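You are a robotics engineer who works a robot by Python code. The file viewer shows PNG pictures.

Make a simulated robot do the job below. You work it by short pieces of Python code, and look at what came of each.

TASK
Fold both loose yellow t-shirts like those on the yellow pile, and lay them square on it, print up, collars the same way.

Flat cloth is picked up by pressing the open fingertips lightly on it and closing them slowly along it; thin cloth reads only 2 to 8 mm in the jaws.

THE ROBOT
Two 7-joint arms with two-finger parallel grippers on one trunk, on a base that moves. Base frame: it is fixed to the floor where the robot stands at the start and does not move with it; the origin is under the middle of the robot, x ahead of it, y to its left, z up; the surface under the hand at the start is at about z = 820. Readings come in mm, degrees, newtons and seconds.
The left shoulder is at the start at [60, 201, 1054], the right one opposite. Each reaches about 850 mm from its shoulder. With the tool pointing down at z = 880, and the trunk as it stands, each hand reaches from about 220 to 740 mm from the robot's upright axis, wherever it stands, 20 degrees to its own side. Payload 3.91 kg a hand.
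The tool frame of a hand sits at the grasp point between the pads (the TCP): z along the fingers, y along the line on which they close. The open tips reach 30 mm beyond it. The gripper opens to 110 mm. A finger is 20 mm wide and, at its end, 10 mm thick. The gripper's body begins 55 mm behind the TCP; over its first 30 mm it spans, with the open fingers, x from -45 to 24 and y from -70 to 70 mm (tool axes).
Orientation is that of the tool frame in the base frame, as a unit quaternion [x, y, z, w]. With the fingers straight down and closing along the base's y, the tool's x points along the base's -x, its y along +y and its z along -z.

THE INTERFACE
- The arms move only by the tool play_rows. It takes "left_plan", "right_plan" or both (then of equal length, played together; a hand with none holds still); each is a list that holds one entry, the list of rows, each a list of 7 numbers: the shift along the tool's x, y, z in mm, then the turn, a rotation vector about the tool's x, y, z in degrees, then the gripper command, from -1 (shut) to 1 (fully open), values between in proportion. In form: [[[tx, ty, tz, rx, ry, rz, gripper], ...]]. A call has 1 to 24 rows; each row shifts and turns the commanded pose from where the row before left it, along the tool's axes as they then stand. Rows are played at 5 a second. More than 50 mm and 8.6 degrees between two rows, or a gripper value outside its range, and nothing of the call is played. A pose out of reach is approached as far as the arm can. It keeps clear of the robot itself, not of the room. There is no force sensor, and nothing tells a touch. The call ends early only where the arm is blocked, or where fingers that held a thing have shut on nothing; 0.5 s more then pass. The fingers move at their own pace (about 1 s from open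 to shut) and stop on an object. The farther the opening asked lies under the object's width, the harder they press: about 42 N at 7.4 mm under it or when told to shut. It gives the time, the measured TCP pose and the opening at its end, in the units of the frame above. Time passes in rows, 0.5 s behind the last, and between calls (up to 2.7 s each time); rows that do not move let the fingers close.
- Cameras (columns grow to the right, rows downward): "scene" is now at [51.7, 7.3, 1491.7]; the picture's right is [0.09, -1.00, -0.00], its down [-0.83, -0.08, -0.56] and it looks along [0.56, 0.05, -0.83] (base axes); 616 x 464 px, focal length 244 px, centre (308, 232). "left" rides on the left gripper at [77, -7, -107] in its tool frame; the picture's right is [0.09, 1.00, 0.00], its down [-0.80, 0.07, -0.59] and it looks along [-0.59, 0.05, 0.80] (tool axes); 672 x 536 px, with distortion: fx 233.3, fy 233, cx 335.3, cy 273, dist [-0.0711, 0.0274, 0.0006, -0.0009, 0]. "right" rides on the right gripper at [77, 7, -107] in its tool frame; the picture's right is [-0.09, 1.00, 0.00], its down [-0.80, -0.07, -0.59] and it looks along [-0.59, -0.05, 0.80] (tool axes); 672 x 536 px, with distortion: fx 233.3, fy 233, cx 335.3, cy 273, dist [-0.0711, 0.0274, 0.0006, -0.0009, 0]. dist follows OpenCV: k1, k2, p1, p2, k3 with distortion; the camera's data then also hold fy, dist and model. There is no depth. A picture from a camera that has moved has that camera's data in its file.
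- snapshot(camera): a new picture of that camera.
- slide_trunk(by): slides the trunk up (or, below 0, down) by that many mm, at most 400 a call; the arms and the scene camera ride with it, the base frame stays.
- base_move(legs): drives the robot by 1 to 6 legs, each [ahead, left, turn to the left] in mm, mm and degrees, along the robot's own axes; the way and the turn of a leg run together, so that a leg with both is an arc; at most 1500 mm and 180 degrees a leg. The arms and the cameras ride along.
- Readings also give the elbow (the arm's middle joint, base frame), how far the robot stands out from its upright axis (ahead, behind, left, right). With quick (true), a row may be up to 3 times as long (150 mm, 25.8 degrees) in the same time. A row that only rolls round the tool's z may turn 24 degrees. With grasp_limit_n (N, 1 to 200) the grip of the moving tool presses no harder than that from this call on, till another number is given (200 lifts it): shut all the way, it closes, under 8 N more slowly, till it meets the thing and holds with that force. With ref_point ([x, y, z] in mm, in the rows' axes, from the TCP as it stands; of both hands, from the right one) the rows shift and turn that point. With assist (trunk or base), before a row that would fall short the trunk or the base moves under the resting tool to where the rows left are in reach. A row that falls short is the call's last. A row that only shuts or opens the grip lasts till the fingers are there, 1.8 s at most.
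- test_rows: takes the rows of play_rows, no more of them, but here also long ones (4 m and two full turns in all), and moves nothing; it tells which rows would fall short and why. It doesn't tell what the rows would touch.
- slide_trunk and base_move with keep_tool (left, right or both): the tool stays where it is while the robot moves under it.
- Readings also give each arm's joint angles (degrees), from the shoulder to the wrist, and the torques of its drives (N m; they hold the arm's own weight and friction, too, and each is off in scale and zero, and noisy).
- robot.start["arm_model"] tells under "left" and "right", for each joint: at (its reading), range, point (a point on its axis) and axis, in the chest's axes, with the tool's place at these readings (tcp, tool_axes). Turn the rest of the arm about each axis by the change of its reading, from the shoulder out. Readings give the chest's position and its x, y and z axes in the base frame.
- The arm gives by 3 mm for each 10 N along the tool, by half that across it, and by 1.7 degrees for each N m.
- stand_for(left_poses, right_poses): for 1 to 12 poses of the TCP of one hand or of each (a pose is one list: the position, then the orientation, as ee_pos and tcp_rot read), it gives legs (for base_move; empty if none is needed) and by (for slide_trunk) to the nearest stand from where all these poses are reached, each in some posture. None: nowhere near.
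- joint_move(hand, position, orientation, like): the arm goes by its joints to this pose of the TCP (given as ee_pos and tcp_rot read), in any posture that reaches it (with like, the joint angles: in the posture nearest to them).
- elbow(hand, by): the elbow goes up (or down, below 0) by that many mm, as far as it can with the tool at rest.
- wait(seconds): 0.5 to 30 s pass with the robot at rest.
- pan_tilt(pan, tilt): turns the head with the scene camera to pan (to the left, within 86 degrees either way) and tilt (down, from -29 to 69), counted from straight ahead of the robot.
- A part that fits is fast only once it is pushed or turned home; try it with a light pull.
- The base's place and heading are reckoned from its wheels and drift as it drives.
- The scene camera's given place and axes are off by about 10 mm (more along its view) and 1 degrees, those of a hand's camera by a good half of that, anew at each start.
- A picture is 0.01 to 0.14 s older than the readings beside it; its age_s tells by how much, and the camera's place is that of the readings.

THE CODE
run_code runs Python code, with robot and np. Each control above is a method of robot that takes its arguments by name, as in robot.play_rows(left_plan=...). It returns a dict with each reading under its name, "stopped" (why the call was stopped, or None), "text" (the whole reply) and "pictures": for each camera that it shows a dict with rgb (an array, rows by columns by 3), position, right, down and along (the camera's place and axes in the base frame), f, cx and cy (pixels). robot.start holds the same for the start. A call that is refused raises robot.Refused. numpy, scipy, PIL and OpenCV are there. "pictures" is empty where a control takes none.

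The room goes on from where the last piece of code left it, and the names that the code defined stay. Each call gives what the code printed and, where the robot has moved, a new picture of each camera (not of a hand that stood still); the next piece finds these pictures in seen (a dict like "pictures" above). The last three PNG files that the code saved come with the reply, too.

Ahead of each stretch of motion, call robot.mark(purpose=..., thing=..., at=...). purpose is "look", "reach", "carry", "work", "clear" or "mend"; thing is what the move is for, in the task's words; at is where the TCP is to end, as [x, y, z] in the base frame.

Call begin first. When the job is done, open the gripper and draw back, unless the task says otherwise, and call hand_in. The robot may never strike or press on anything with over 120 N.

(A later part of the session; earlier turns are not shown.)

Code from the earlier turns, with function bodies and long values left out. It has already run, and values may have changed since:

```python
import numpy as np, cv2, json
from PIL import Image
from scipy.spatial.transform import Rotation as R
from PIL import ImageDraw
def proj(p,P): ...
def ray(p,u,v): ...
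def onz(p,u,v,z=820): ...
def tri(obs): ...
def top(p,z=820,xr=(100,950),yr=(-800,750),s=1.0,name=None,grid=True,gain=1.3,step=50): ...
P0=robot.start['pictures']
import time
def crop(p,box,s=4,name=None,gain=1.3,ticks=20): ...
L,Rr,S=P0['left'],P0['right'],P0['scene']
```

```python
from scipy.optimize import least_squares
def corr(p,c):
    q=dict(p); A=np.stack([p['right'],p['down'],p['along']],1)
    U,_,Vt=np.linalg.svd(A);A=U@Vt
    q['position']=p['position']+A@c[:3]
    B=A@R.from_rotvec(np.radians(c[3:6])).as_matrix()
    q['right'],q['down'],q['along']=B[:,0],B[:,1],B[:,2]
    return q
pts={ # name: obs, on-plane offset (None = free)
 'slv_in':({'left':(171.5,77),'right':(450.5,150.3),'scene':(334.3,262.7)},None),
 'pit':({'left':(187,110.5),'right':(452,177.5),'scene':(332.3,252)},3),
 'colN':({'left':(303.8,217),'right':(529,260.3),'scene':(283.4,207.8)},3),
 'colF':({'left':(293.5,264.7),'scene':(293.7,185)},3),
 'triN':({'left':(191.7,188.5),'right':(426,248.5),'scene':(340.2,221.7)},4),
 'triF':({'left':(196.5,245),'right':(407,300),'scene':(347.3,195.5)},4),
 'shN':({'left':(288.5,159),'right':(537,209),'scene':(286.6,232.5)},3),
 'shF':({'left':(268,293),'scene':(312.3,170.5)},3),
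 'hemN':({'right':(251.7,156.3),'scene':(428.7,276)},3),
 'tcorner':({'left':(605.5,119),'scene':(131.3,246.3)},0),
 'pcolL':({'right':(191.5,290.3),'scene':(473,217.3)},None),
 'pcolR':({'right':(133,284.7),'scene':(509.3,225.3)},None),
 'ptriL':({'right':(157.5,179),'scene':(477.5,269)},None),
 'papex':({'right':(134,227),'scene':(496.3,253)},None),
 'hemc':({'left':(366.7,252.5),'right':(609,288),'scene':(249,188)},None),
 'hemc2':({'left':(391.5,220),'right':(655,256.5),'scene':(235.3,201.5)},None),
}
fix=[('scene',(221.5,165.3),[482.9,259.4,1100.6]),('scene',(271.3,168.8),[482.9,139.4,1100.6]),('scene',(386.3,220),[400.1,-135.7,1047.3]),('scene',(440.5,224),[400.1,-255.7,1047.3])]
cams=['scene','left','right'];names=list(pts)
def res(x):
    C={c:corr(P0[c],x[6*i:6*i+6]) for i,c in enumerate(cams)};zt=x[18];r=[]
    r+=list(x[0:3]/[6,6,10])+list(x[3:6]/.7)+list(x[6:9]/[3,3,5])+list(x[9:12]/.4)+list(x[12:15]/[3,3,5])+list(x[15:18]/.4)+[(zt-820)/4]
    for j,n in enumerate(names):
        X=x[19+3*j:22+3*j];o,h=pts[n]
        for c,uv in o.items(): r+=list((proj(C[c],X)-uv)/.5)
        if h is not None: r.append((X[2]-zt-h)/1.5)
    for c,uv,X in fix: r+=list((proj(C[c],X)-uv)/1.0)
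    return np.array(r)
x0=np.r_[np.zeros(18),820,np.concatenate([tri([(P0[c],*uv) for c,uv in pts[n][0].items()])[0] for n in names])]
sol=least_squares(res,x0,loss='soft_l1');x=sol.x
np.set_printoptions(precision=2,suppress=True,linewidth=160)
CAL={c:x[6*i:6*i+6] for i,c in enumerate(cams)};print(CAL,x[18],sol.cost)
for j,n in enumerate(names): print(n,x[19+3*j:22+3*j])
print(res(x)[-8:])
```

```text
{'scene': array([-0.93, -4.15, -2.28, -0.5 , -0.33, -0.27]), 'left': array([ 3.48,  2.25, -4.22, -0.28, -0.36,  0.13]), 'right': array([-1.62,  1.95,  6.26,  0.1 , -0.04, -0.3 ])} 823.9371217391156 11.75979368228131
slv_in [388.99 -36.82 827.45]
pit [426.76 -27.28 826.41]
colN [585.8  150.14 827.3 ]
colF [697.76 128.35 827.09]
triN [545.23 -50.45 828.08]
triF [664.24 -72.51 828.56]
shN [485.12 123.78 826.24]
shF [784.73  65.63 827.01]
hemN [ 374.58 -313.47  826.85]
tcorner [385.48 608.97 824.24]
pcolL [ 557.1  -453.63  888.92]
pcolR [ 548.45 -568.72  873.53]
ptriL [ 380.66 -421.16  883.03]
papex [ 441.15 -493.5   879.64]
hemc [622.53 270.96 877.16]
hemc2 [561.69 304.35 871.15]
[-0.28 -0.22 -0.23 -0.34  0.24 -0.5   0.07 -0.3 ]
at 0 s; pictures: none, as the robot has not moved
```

```python
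ZT=823.
def cam(c,src=None):
    p=(src or seen)[c]; return corr(p,CAL[c])
def snap(c):
    return corr(robot.snapshot(camera=c)['pictures'][c],CAL[c])
Sc=corr(S,CAL['scene']);Lc=corr(L,CAL['left']);Rc=corr(Rr,CAL['right'])
# table edge
e=[onz(Sc,131.3,246.3,ZT),onz(Sc,482,349,ZT),onz(Lc,605.5,119,ZT),onz(Lc,362,20,ZT)]
print(e, np.degrees(np.arctan2(e[0][0]-e[1][0],e[0][1]-e[1][1])), np.degrees(np.arctan2(e[2][0]-e[3][0],e[2][1]-e[3][1])))
TH=-10.7
def Rz(a): return R.from_euler('z',a,degrees=True)
def T2B(p): return Rz(TH).apply(np.asarray(p,float))
def B2T(p): return Rz(-TH).apply(np.asarray(p,float))
def topT(p,z=ZT+3,ur=(200,1000),vr=(-650,750),s=1.0,name=None,grid=True,gain=1.3,step=50,marks=()):
    us=np.arange(ur[1],ur[0],-1/s); vs=np.arange(vr[1],vr[0],-1/s)
    V,U=np.meshgrid(vs,us)
    P=T2B(np.stack([U,V,np.full_like(U,z)],-1).reshape(-1,3)).reshape(U.shape+(3,))
    uv=np.nan_to_num(proj(p,P).astype(np.float32),nan=-10)
    o=cv2.remap(p['rgb'],uv[...,0],uv[...,1],cv2.INTER_CUBIC)
    o=np.clip(o*gain,0,255).astype(np.uint8)
    I=Image.fromarray(o);D=ImageDraw.Draw(I,'RGBA')
    if grid:
        for x in range(int(np.ceil(ur[0]/step)*step),int(ur[1]),step):
            r=(ur[1]-x)*s; D.line([(0,r),(I.width,r)],fill=(0,200,255,110 if x%100==0 else 45)); D.text((2,r-11),str(x),fill=(255,0,0,255))
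        for y in range(int(np.ceil(vr[0]/step)*step),int(vr[1]),step):
            c=(vr[1]-y)*s; D.line([(c,0),(c,I.height)],fill=(0,200,255,110 if y%100==0 else 45)); D.text((c+2,2),str(y),fill=(255,0,0,255))
    for m in marks:
        c=(vr[1]-m[1])*s;r=(ur[1]-m[0])*s;D.ellipse([c-4,r-4,c+4,r+4],outline=(255,0,255,255),width=2)
    if name: I.save(name)
    return I
topT(Sc,name='a.png',s=1.2);topT(Sc,z=880,ur=(330,700),vr=(-560,-240),s=3,name='b.png');topT(Rc,z=880,ur=(330,700),vr=(-560,-240),s=3,name='c.png')
for j,n in enumerate(names): print(n,B2T(x[19+3*j:22+3*j]))
r=robot.test_rows(left_plan=[[[0,0,100,0,0,0,1],[-400,0,100,0,0,0,1]]],right_plan=[[[0,0,100,0,0,0,1],[0,100,0,0,0,0,1]]]);print(r)
```

```text
[array([386.46, 609.6 , 823.  ]), array([ 189.01, -414.67,  823.  ]), array([385.42, 610.31, 823.  ]), array([312.07, 221.37, 823.  ])] 10.911143092460915 10.679489044613783
slv_in [389.06  36.05 827.45]
pit [424.4   52.43 826.41]
colN [547.74 256.29 827.3 ]
colF [661.8  255.67 827.09]
triN [545.12  51.66 828.08]
triF [666.16  52.08 828.56]
shN [453.7  211.7  826.24]
shF [758.9  210.19 827.01]
hemN [ 426.26 -238.47  826.85]
tcorner [265.72 669.95 824.24]
pcolL [ 631.63 -342.31  888.92]
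pcolR [ 644.51 -457.    873.53]
ptriL [ 452.24 -343.16  883.03]
papex [ 525.11 -403.02  879.64]
hemc [561.4  381.83 877.16]
hemc2 [495.41 403.35 871.15]
{'stopped': None, 'text': 'left hand would fall short: row 2 (row 2: joint 4 at its end (1 is at the shoulder); short by 190.0 mm and 0.0 degrees; no clear posture reaches the last pose from here; it does with the base 300.0 mm ahead and 0.0 to the left; with assist the robot looks for a place from which the rows are in reach)', 'left hand would fall short': 'row 2 (row 2: joint 4 at its end (1 is at the shoulder); short by 190.0 mm and 0.0 degrees; no clear posture reaches the last pose from here; it does with the base 300.0 mm ahead and 0.0 to the left; with assist the robot looks for a place from which the rows are in reach)', 'pictures': {}}
at 0 s; pictures: scene, a.png, b.png, c.png
```

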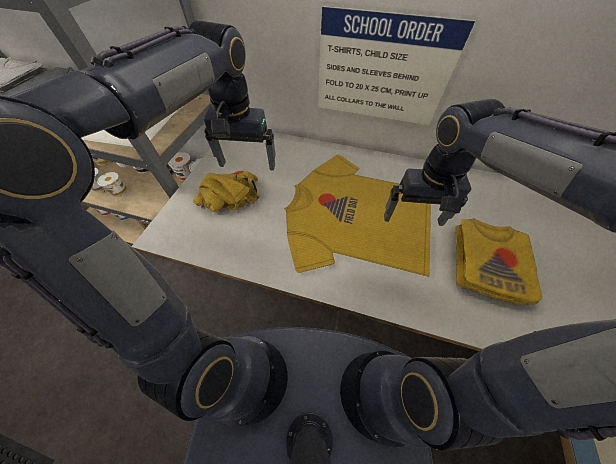

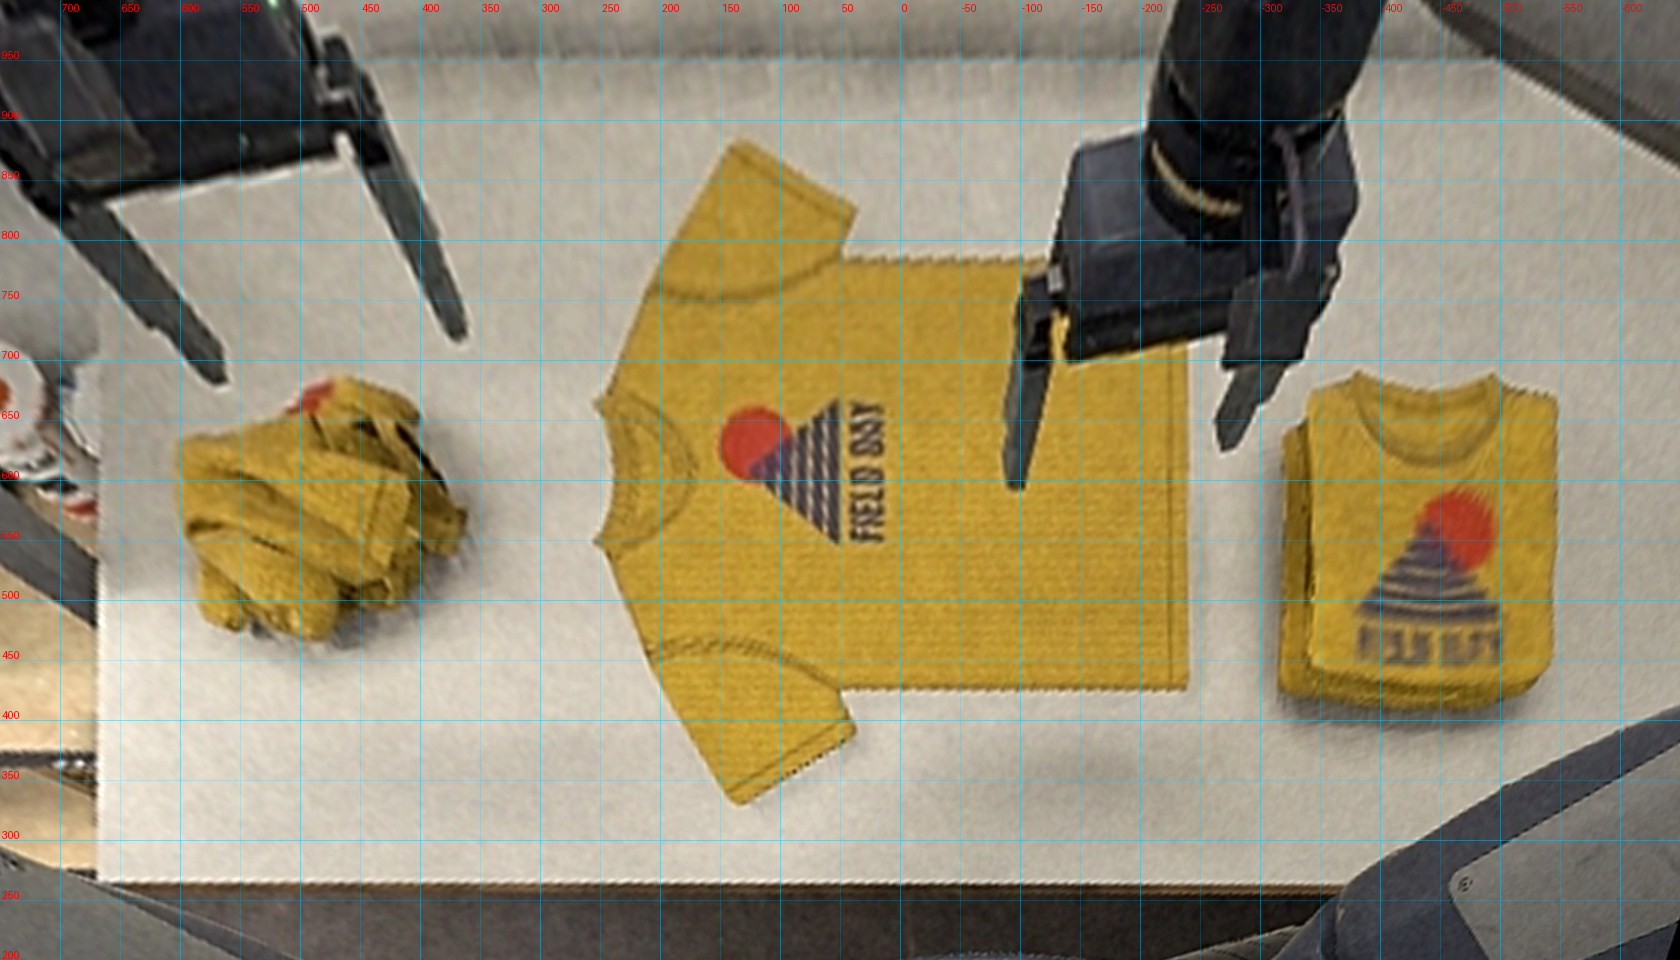

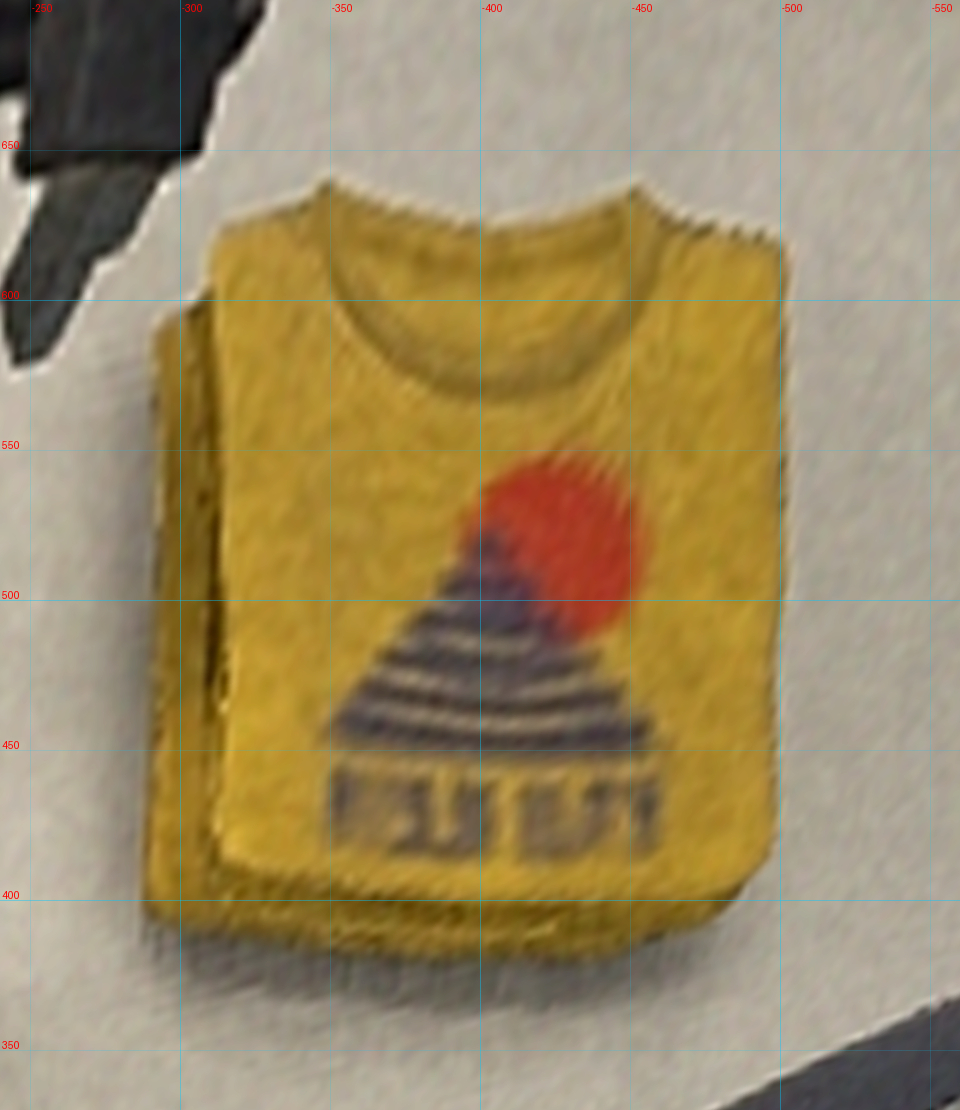

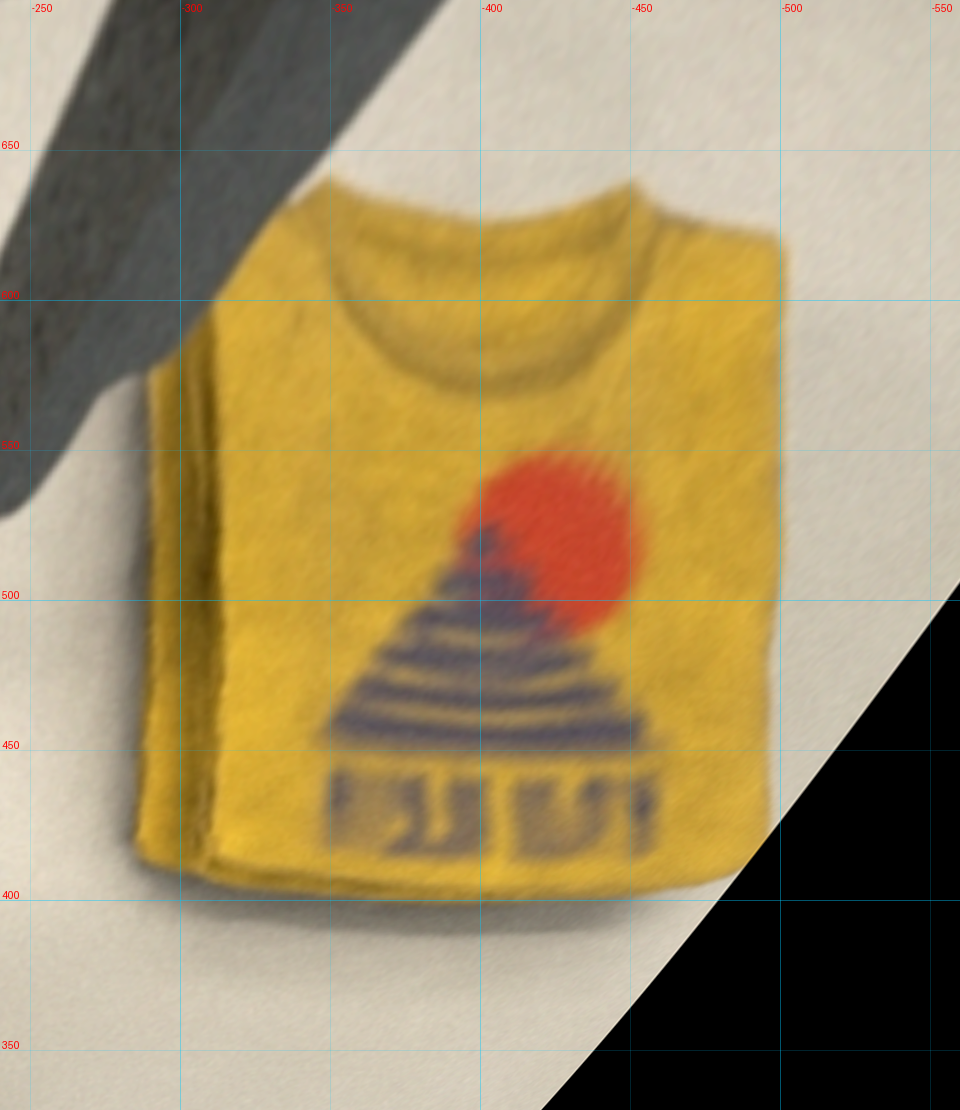

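```python
from scipy.spatial.transform import Slerp
from scipy.interpolate import CubicSpline, PchipInterpolator
RD=R.from_quat([0,1,0,0])
def ori(yaw=0,fwd=0,left=0):
    # fingers down, yawed; then leaned so that the fingers point fwd deg toward the wall / left deg toward +v (table axes)
    return R.from_rotvec(np.radians([left,-fwd,0]))*Rz(yaw)*RD
def g(mm): return float(np.clip(mm/55.-1,-1,1))
ST={'last':robot.start}
def meas(h,r=None):
    r=r or ST['last']; return B2T(r[h+'_ee_pos']), Rz(-TH)*R.from_quat(r[h+'_tcp_rot'])
CMD={h:[*meas(h),110.] for h in ('left','right')}
def sync(h=None):
    for k in ([h] if h else CMD): CMD[k][0],CMD[k][1]=meas(k)
def rows(h,poses,start=None):
    p,r=(start or CMD[h])[:2];out=[]
    for P,Q,G in poses:
        P=np.asarray(P,float)
        out.append([*map(float,r.inv().apply(P-p)),*map(float,np.degrees((r.inv()*Q).as_rotvec())),g(G)]);p,r=P,Q
    return out
def spline(h,wps,start=None,lin=False):
    # wps: (n_rows, pos, rot, opening); smooth through the way points
    s=start or CMD[h]; t=np.r_[0,np.cumsum([w[0] for w in wps])]
    P=np.array([s[0]]+[w[1] for w in wps],float); Q=R.concatenate([s[1]]+[w[2] for w in wps]); G=[s[2]]+[w[3] for w in wps]
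    ts=np.arange(1,t[-1]+1)
    pp=np.stack([np.interp(ts,t,P[:,k]) for k in range(3)],1) if (lin or len(t)<3) else PchipInterpolator(t,P)(ts)
    qq=Slerp(t,Q)(ts); gg=np.interp(ts,t,G)
    return [(pp[i],qq[i],gg[i]) for i in range(len(ts))]
def lim(rs):
    a=np.array(rs); return np.round([np.linalg.norm(a[:,:3],axis=1).max(),np.linalg.norm(a[:,3:6],axis=1).max()],1)
def show(r=None):
    r=r or ST['last']
    for h in ('left','right'):
        p,q=meas(h,r); print(h,'pos',np.round(p,1),'err',np.round(p-CMD[h][0],1),'rot err',round(np.degrees((q*CMD[h][1].inv()).magnitude()),1),'open',r[h+'_opening'],'J',r[h+'_joint angles'],'T',r[h+'_joint torques'],'elb',np.round(B2T(r[h+'_elbow'])))
    print('t',r['time'],'stopped',r['stopped'],'chest',np.round(B2T(r['chest position']),1),r['robot x, y, heading'])
def play(L=None,Rt=None,quiet=False,**kw):
    n=len(L or Rt)
    if L and Rt: assert len(L)==len(Rt)
    for i in range(0,n,24):
        a={}
        for h,pl in (('left',L),('right',Rt)):
            if pl: a[h+'_plan']=[rows(h,pl[i:i+24])]
        t0=time.time(); r=robot.play_rows(**a,**kw); ST['last']=r
        for h,pl in (('left',L),('right',Rt)):
            if pl: e=pl[i:i+24][-1]; CMD[h]=[np.asarray(e[0],float),e[1],e[2]]
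        if not quiet: show(r); print('wall s',round(time.time()-t0,1))
        if r['stopped'] or 'short' in r['text']:
            print(r['text']); return r
    return r
def test(L=None,Rt=None):
    a={}
    for h,pl in (('left',L),('right',Rt)):
        if pl: a[h+'_plan']=[rows(h,pl)]
    return robot.test_rows(**a)['text']
def mark(purpose,thing,at): robot.mark(purpose=purpose,thing=thing,at=[float(round(k,1)) for k in T2B(at)])
mark('reach','flat yellow t-shirt',[705,203,853])
t0=time.time()
r=robot.base_move(legs=[[27,0,-10.7]]);ST['last']=r;sync();print(r['text']);show();print(time.time()-t0)
```

```text
time: 1.2
left_ee_pos: [538.3, 104.6, 1131.6]
left_tcp_rot: [0.092, 0.996, 0.0, -0.001]
left_opening: 110.1
left_joint angles: [-13.9, 21.5, -0.8, 77.4, -19.3, 86.0, 15.3]
left_joint torques: [-4.19, -10.43, 2.87, -4.93, 0.12, -0.06, 0.0]
left_elbow: [257.0, 241.0, 1359.0]
right_ee_pos: [384.1, -268.4, 1078.2]
right_tcp_rot: [0.092, 0.996, 0.0, -0.001]
right_opening: 110.1
right_joint angles: [-6.6, 10.2, 8.5, 102.1, -21.6, 74.3, 22.1]
right_joint torques: [-4.02, -5.52, 2.81, -8.62, -0.26, 0.01, -0.08]
right_elbow: [88.0, -328.0, 1368.0]
trunk travel left (down, up): [-498.0, 92.0]
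robot x, y, heading: [28.2, -5.2, -10.8]
stands out: [530.0, 290.0, 350.0, 380.0]
chest position: [29.1, -2.7, 1053.3]
chest axes: [[0.9828, -0.1845, -0.0012], [0.1845, 0.9828, -0.0001], [0.0012, -0.0001, 1.0]]
head pan, tilt: [5.3, 55.9]
left pos [ 509.5  202.7 1131.6] err [0. 0. 0.] rot err 0.0 open 110.1 J [-13.9, 21.5, -0.8, 77.4, -19.3, 86.0, 15.3] T [-4.19, -10.43, 2.87, -4.93, 0.12, -0.06, 0.0] elb [ 208.  285. 1359.]
right pos [ 427.3 -192.4 1078.2] err [0. 0. 0.] rot err 0.0 open 110.1 J [-6.6, 10.2, 8.5, 102.1, -21.6, 74.3, 22.1] T [-4.02, -5.52, 2.81, -8.62, -0.26, 0.01, -0.08] elb [ 147. -306. 1368.]
t 1.2 stopped None chest [  29.1    2.7 1053.3] [28.2, -5.2, -10.8]
1.2929375171661377
at 1 s; pictures: scene, right, left
```

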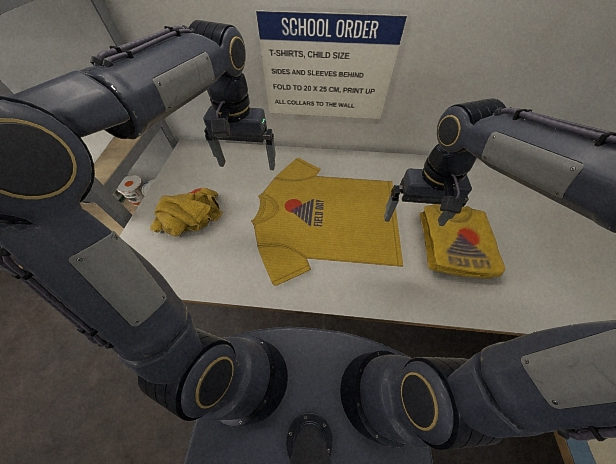

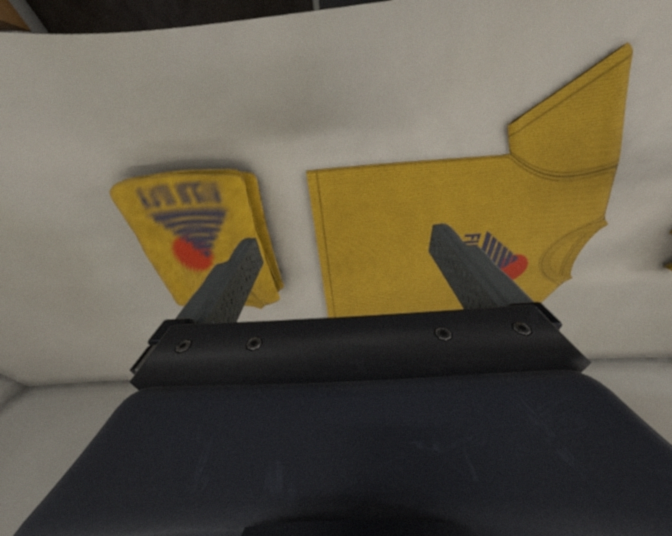

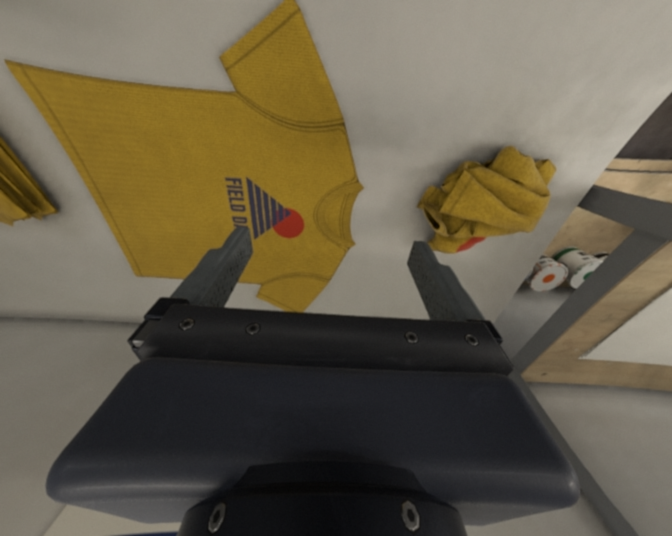

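```python
P1=dict(seen)
topT(cam('scene'),name='a.png',s=1.2);topT(cam('left'),name='b.png',s=1.2);topT(cam('right'),name='c.png',s=1.2)
def W(p,r,o=50): return (np.array(p,float),r,o)
l=[W([706,200,900],ori(-90)),W([706,200,851],ori(-90)),W([720,200,1050],ori(-90,25)),W([780,200,1245],ori(-90,55)),W([600,200,1050],ori(-90,35)),W([395,200,860],ori(-90,15))]
rr=[W([706,-222,900],ori(90)),W([706,-222,851],ori(90)),W([720,-222,1050],ori(90,25)),W([780,-222,1245],ori(90,55)),W([600,-222,1050],ori(90,35)),W([395,-222,860],ori(90,15))]
print(test(l,rr))
for f in (25,35):
    l[-1]=W([395,200,860],ori(-90,f));rr[-1]=W([395,-222,860],ori(90,f));print(f,test(l,rr))
```

```text
every row is in reach
25 every row is in reach
35 every row is in reach
at 1 s; pictures: scene, a.png, b.png, c.png
```

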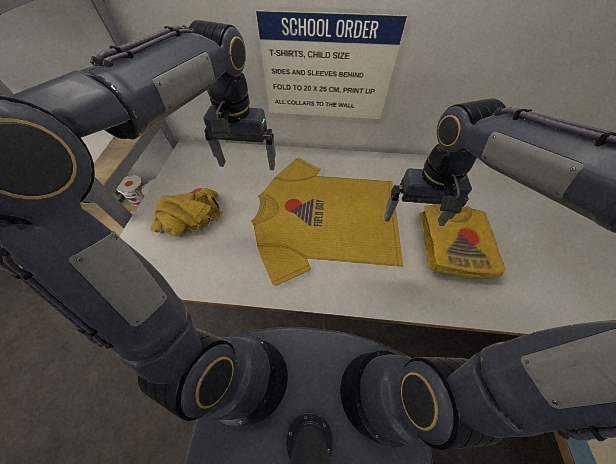

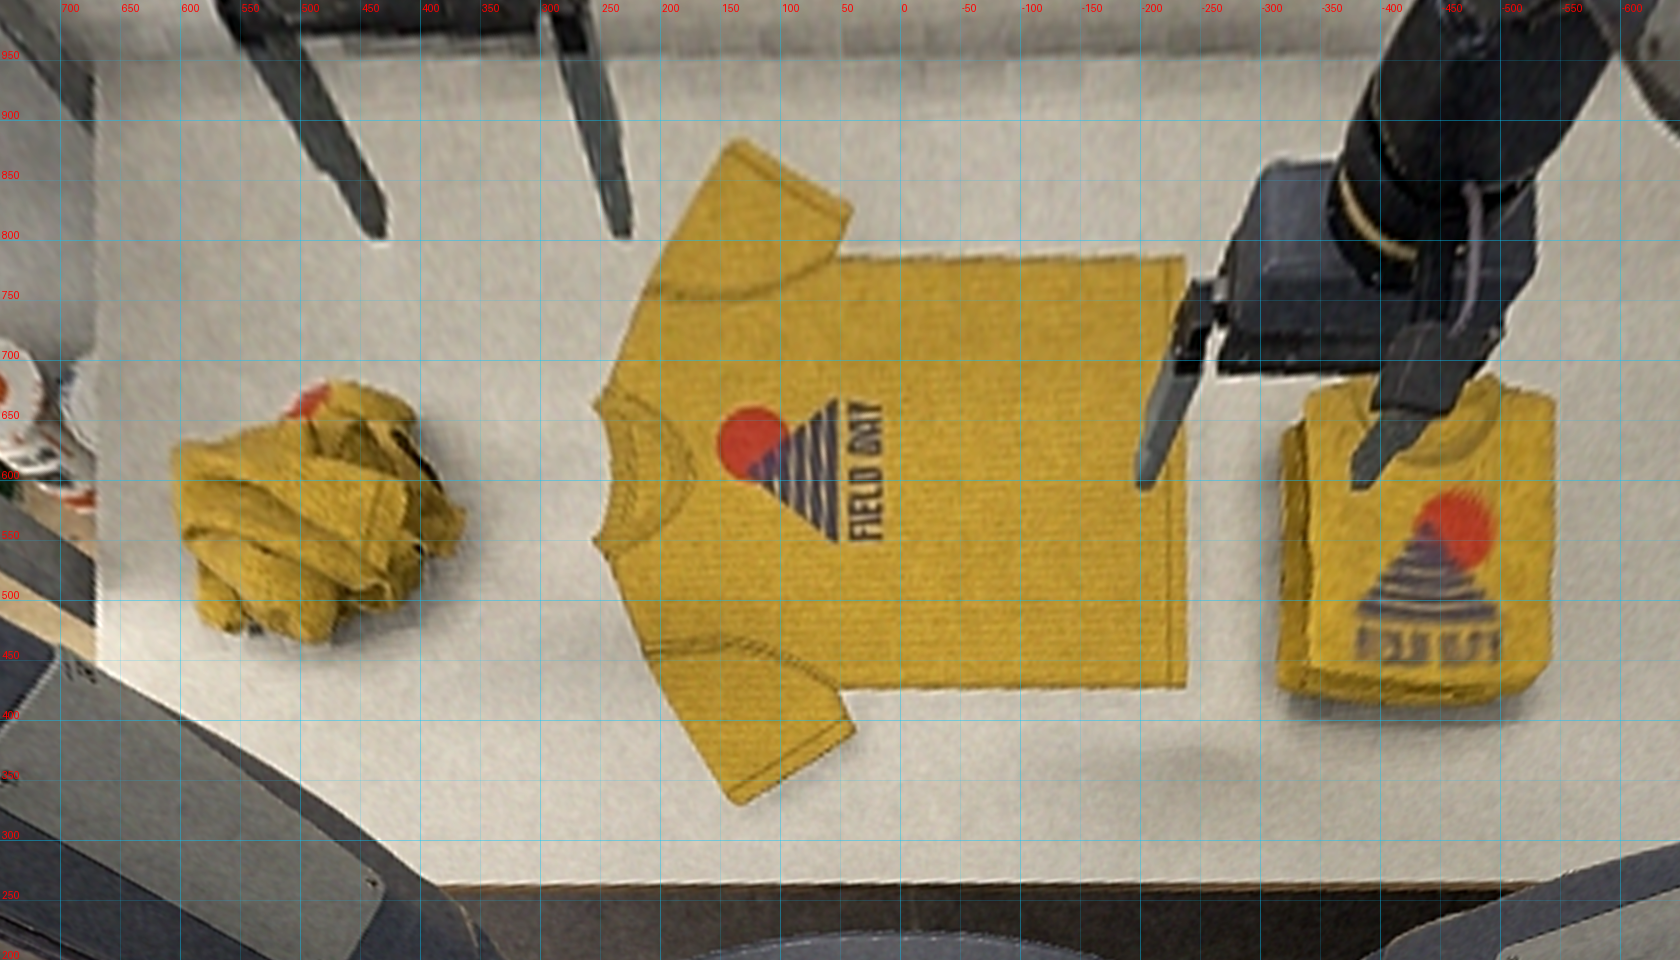

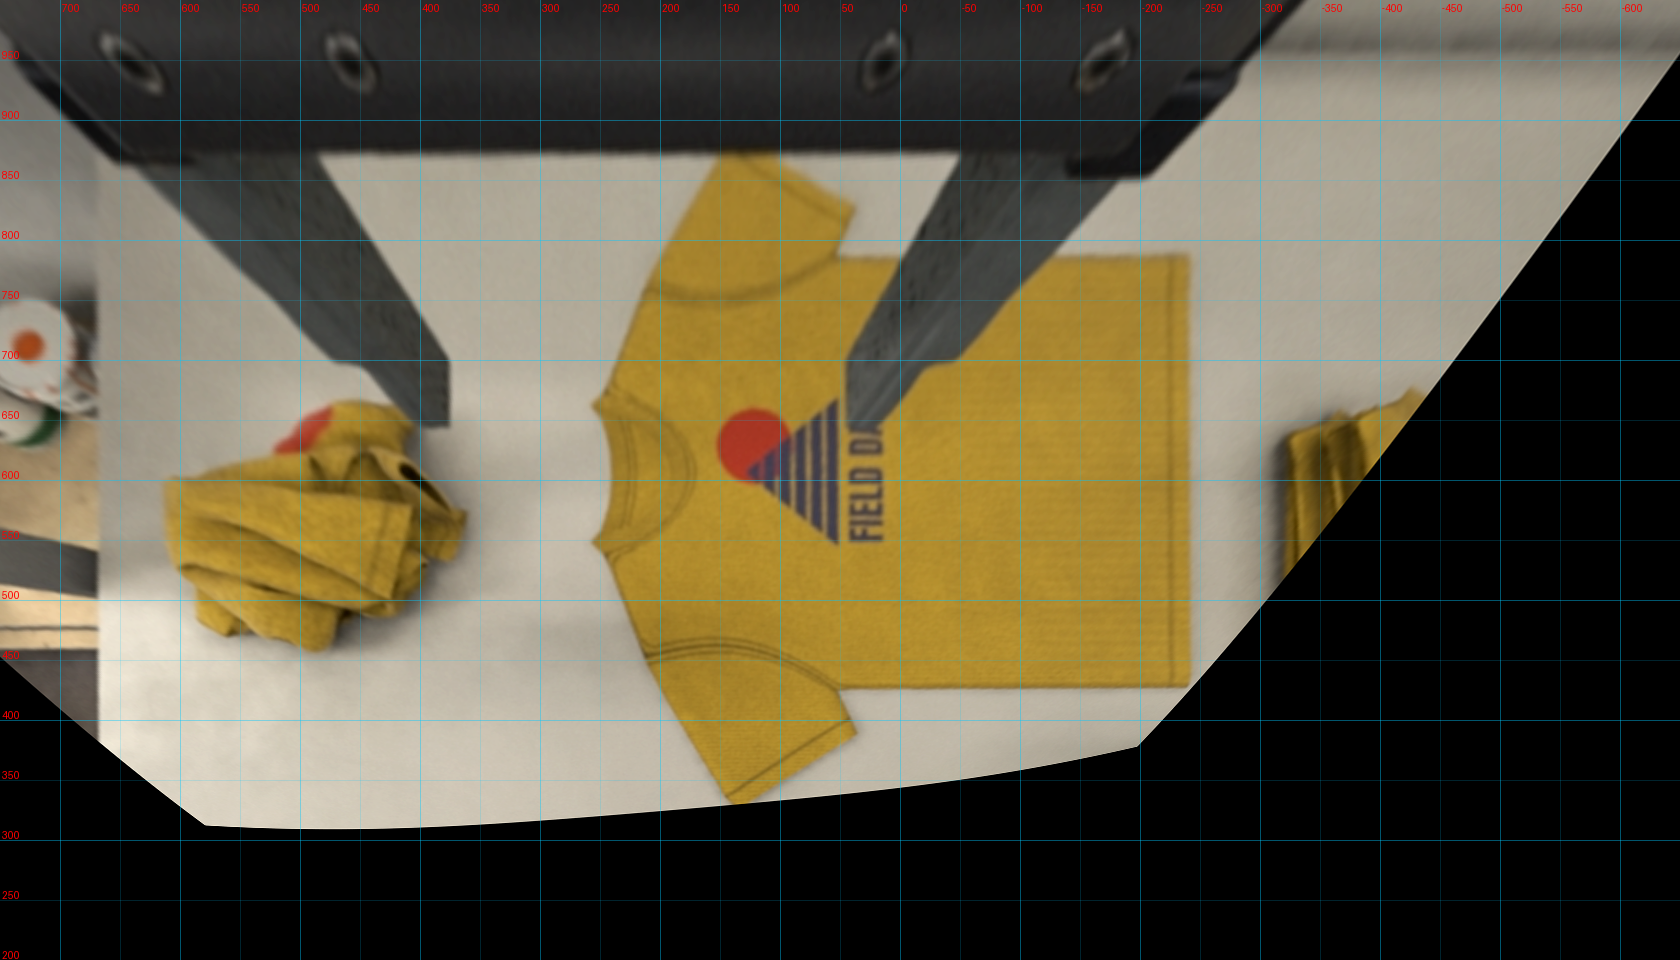

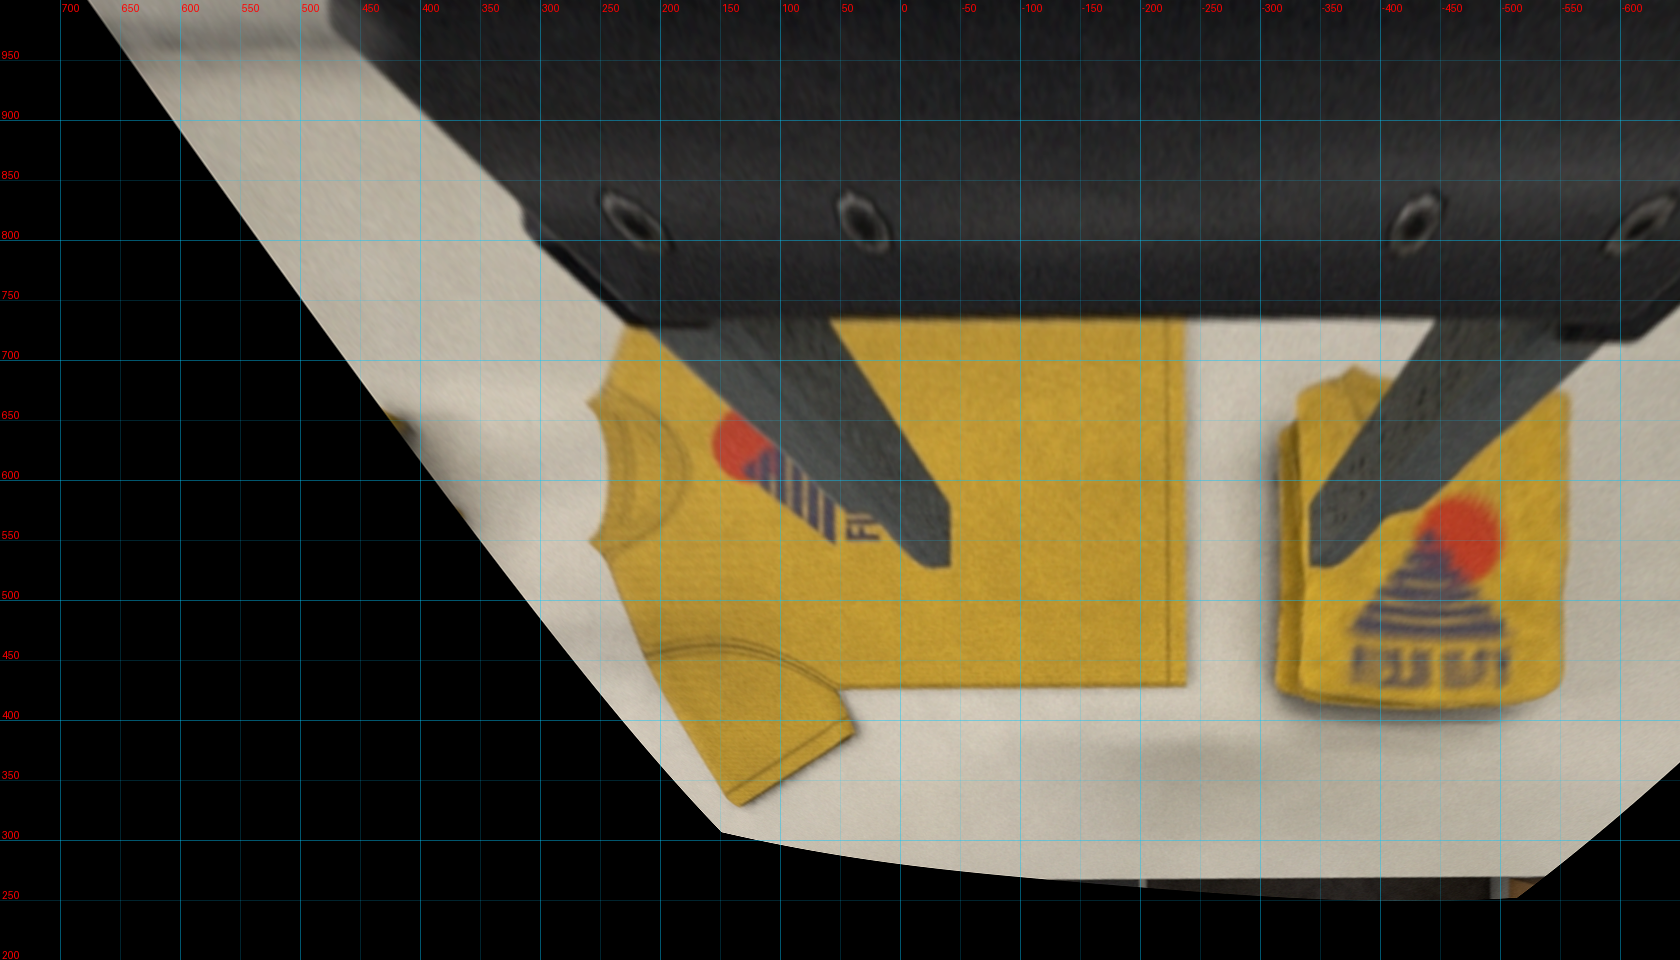

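```python
mark('reach','flat yellow t-shirt',[707,203,853])
l=spline('left',[(9,[690,203,930],ori(-75),55),(3,[707,203,868],ori(-90),50)])
rr=spline('right',[(9,[685,-221,930],ori(75),55),(3,[707,-223,868],ori(90),50)])
print(lim(rows('left',l)),lim(rows('right',rr)))
r=play(l,rr)
```

```text
[37.9  8.3] [45.5  8.3]
left pos [706.7 202.6 868.5] err [-0.3 -0.4  0.5] rot err 0.2 open 51.6 J [2.3, 70.8, 10.7, 36.8, -31.5, 75.6, -79.9] T [-8.74, -21.33, 2.98, -3.92, -0.06, 0.22, -0.01] elb [ 407.  255. 1154.]
right pos [ 706.7 -223.   868.8] err [-0.3  0.   0.8] rot err 0.2 open 48.9 J [6.3, 69.9, 16.0, 37.5, -36.3, 76.0, -80.9] T [-10.12, -16.23, 3.27, -7.4, -0.07, 0.06, -0.13] elb [ 403. -271. 1151.]
t 5.4 stopped None chest [  31.4    2.5 1053.3] [28.2, -5.3, -10.8]
wall s 4.1
at 5 s; pictures: scene, right, left
```

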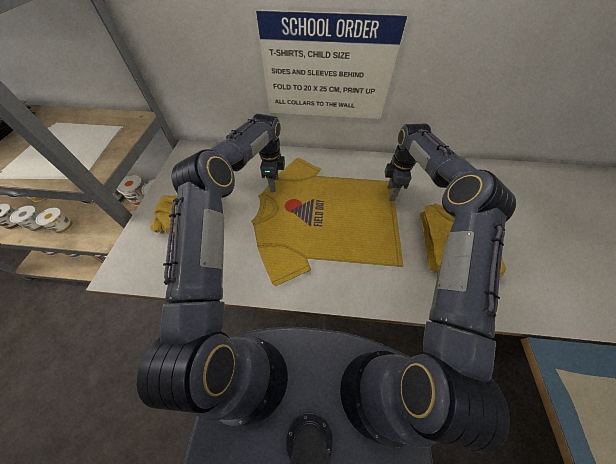

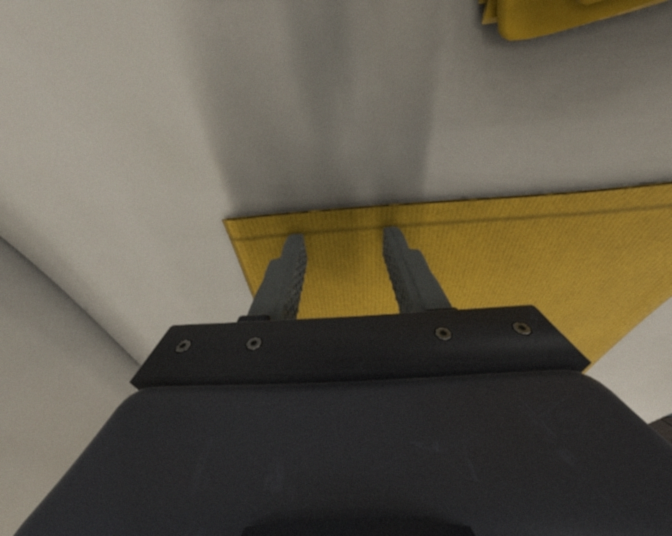

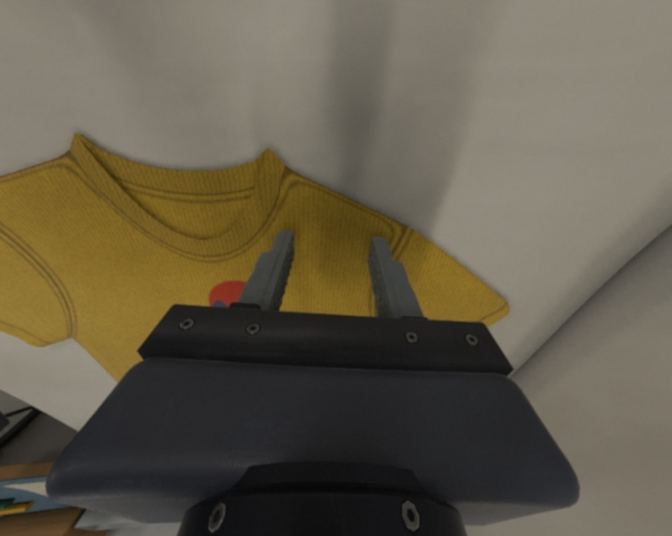

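```python
P2=dict(seen)
crop(P2['left'],(50,110,530,340),3,'a.png',gain=1.6)
crop(P2['right'],(200,0,672,330),3,'b.png',gain=1.6)
A=topT(cam('left'),ur=(520,900),vr=(80,300),s=3,gain=1.6);B=topT(cam('right'),ur=(520,900),vr=(-340,-120),s=3,gain=1.6)
def hcat(ims,name):
    I=Image.new('RGB',(sum(i.width for i in ims),max(i.height for i in ims)));x0=0
    for i in ims: I.paste(i,(x0,0));x0+=i.width
    I.save(name)
hcat([A,B],'c.png')
```

```text
at 5 s; pictures: a.png, b.png, c.png
```

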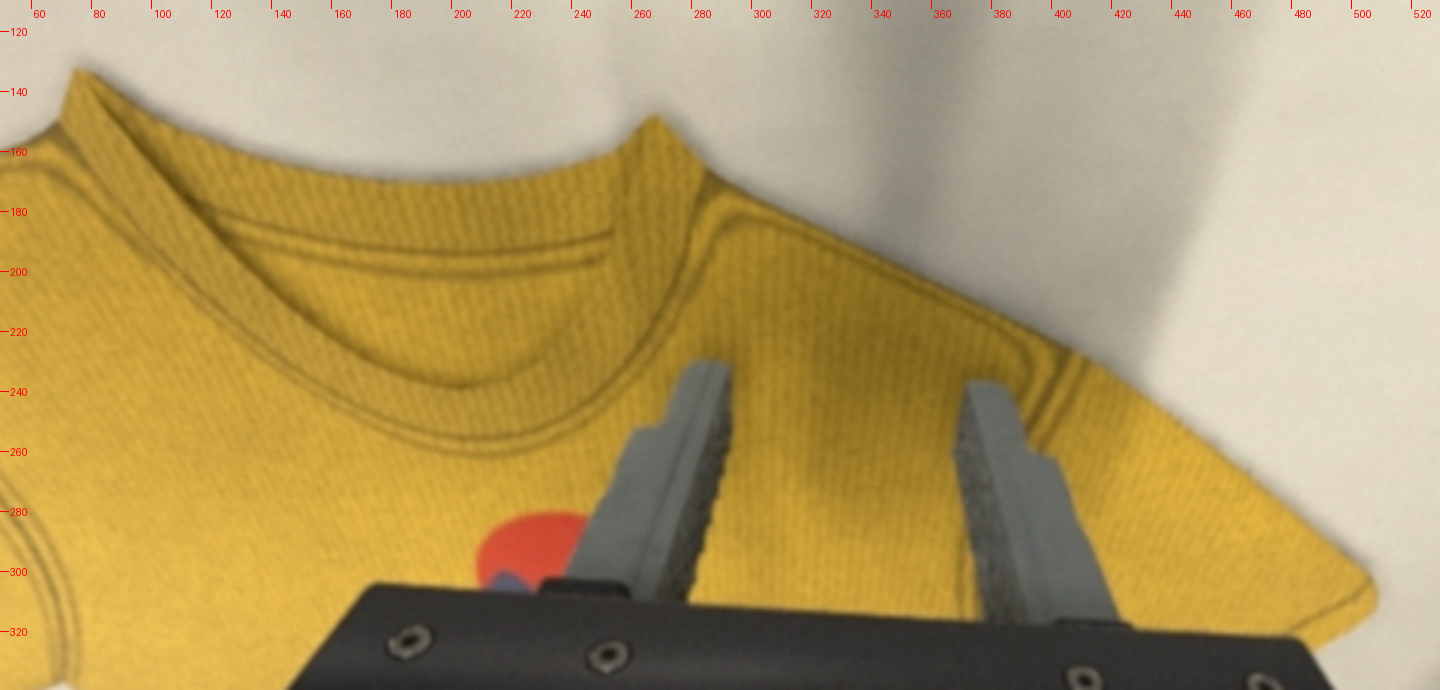

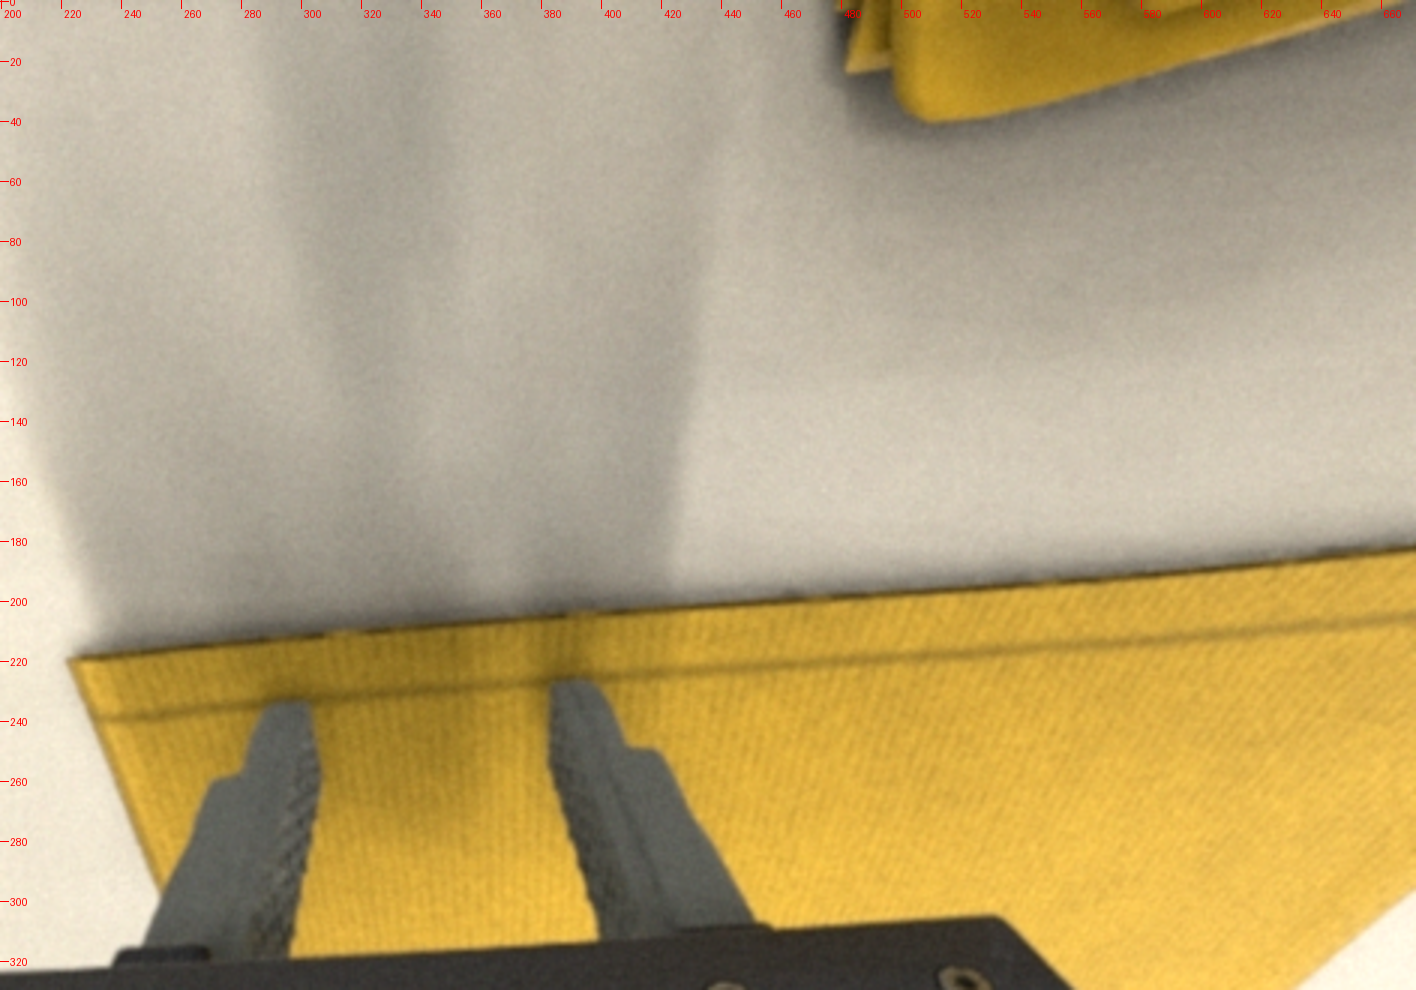

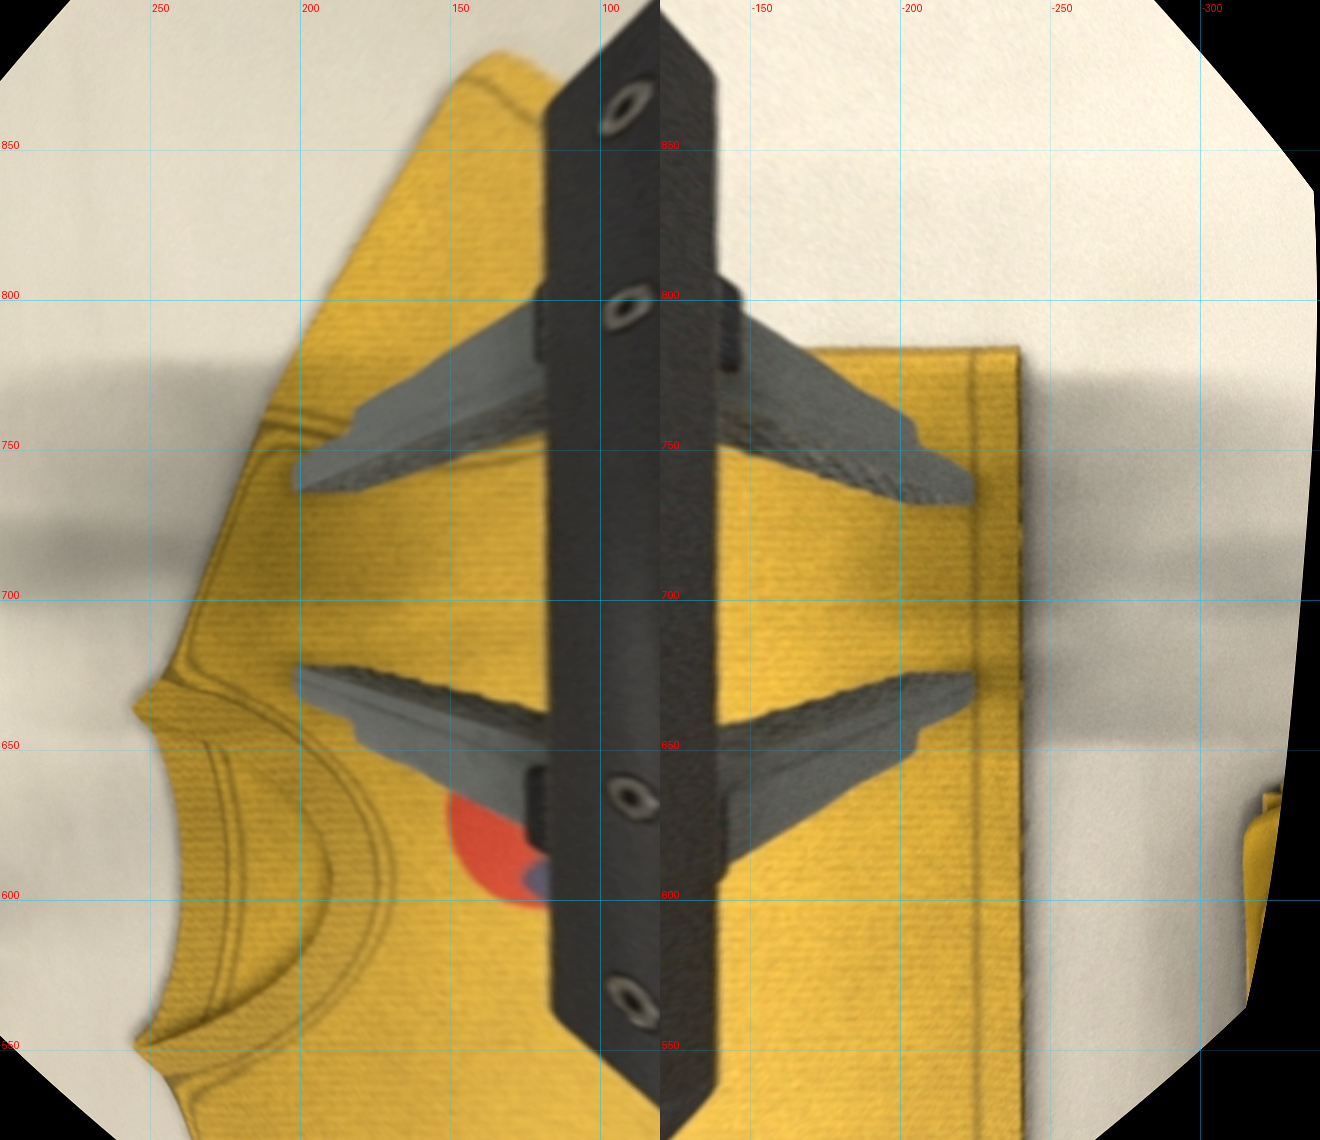

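```python
l=spline('left',[(2,[707,204,857],ori(-90),50),(2,[707,204,852.5],ori(-90),50)],lin=True)
rr=spline('right',[(2,[707,-224,857],ori(90),50),(2,[707,-224,852.5],ori(90),50)],lin=True)
r=play(l,rr)
```

```text
left pos [706.9 203.5 853.5] err [-0.1 -0.5  1. ] rot err 0.4 open 48.6 J [2.8, 71.8, 10.5, 37.5, -31.7, 73.6, -79.8] T [-8.97, -21.14, 2.74, -4.01, 0.05, 0.08, 0.01] elb [ 409.  255. 1148.]
right pos [ 706.9 -224.   853.3] err [-0.1  0.   0.8] rot err 0.1 open 48.9 J [6.8, 71.3, 15.7, 37.4, -36.5, 74.6, -81.0] T [-10.77, -16.07, 2.96, -6.91, -0.07, -0.06, -0.12] elb [ 406. -271. 1143.]
t 6.8 stopped None chest [  31.3    2.5 1053.3] [28.2, -5.3, -10.8]
wall s 17.4
at 7 s; pictures: scene, right, left
```

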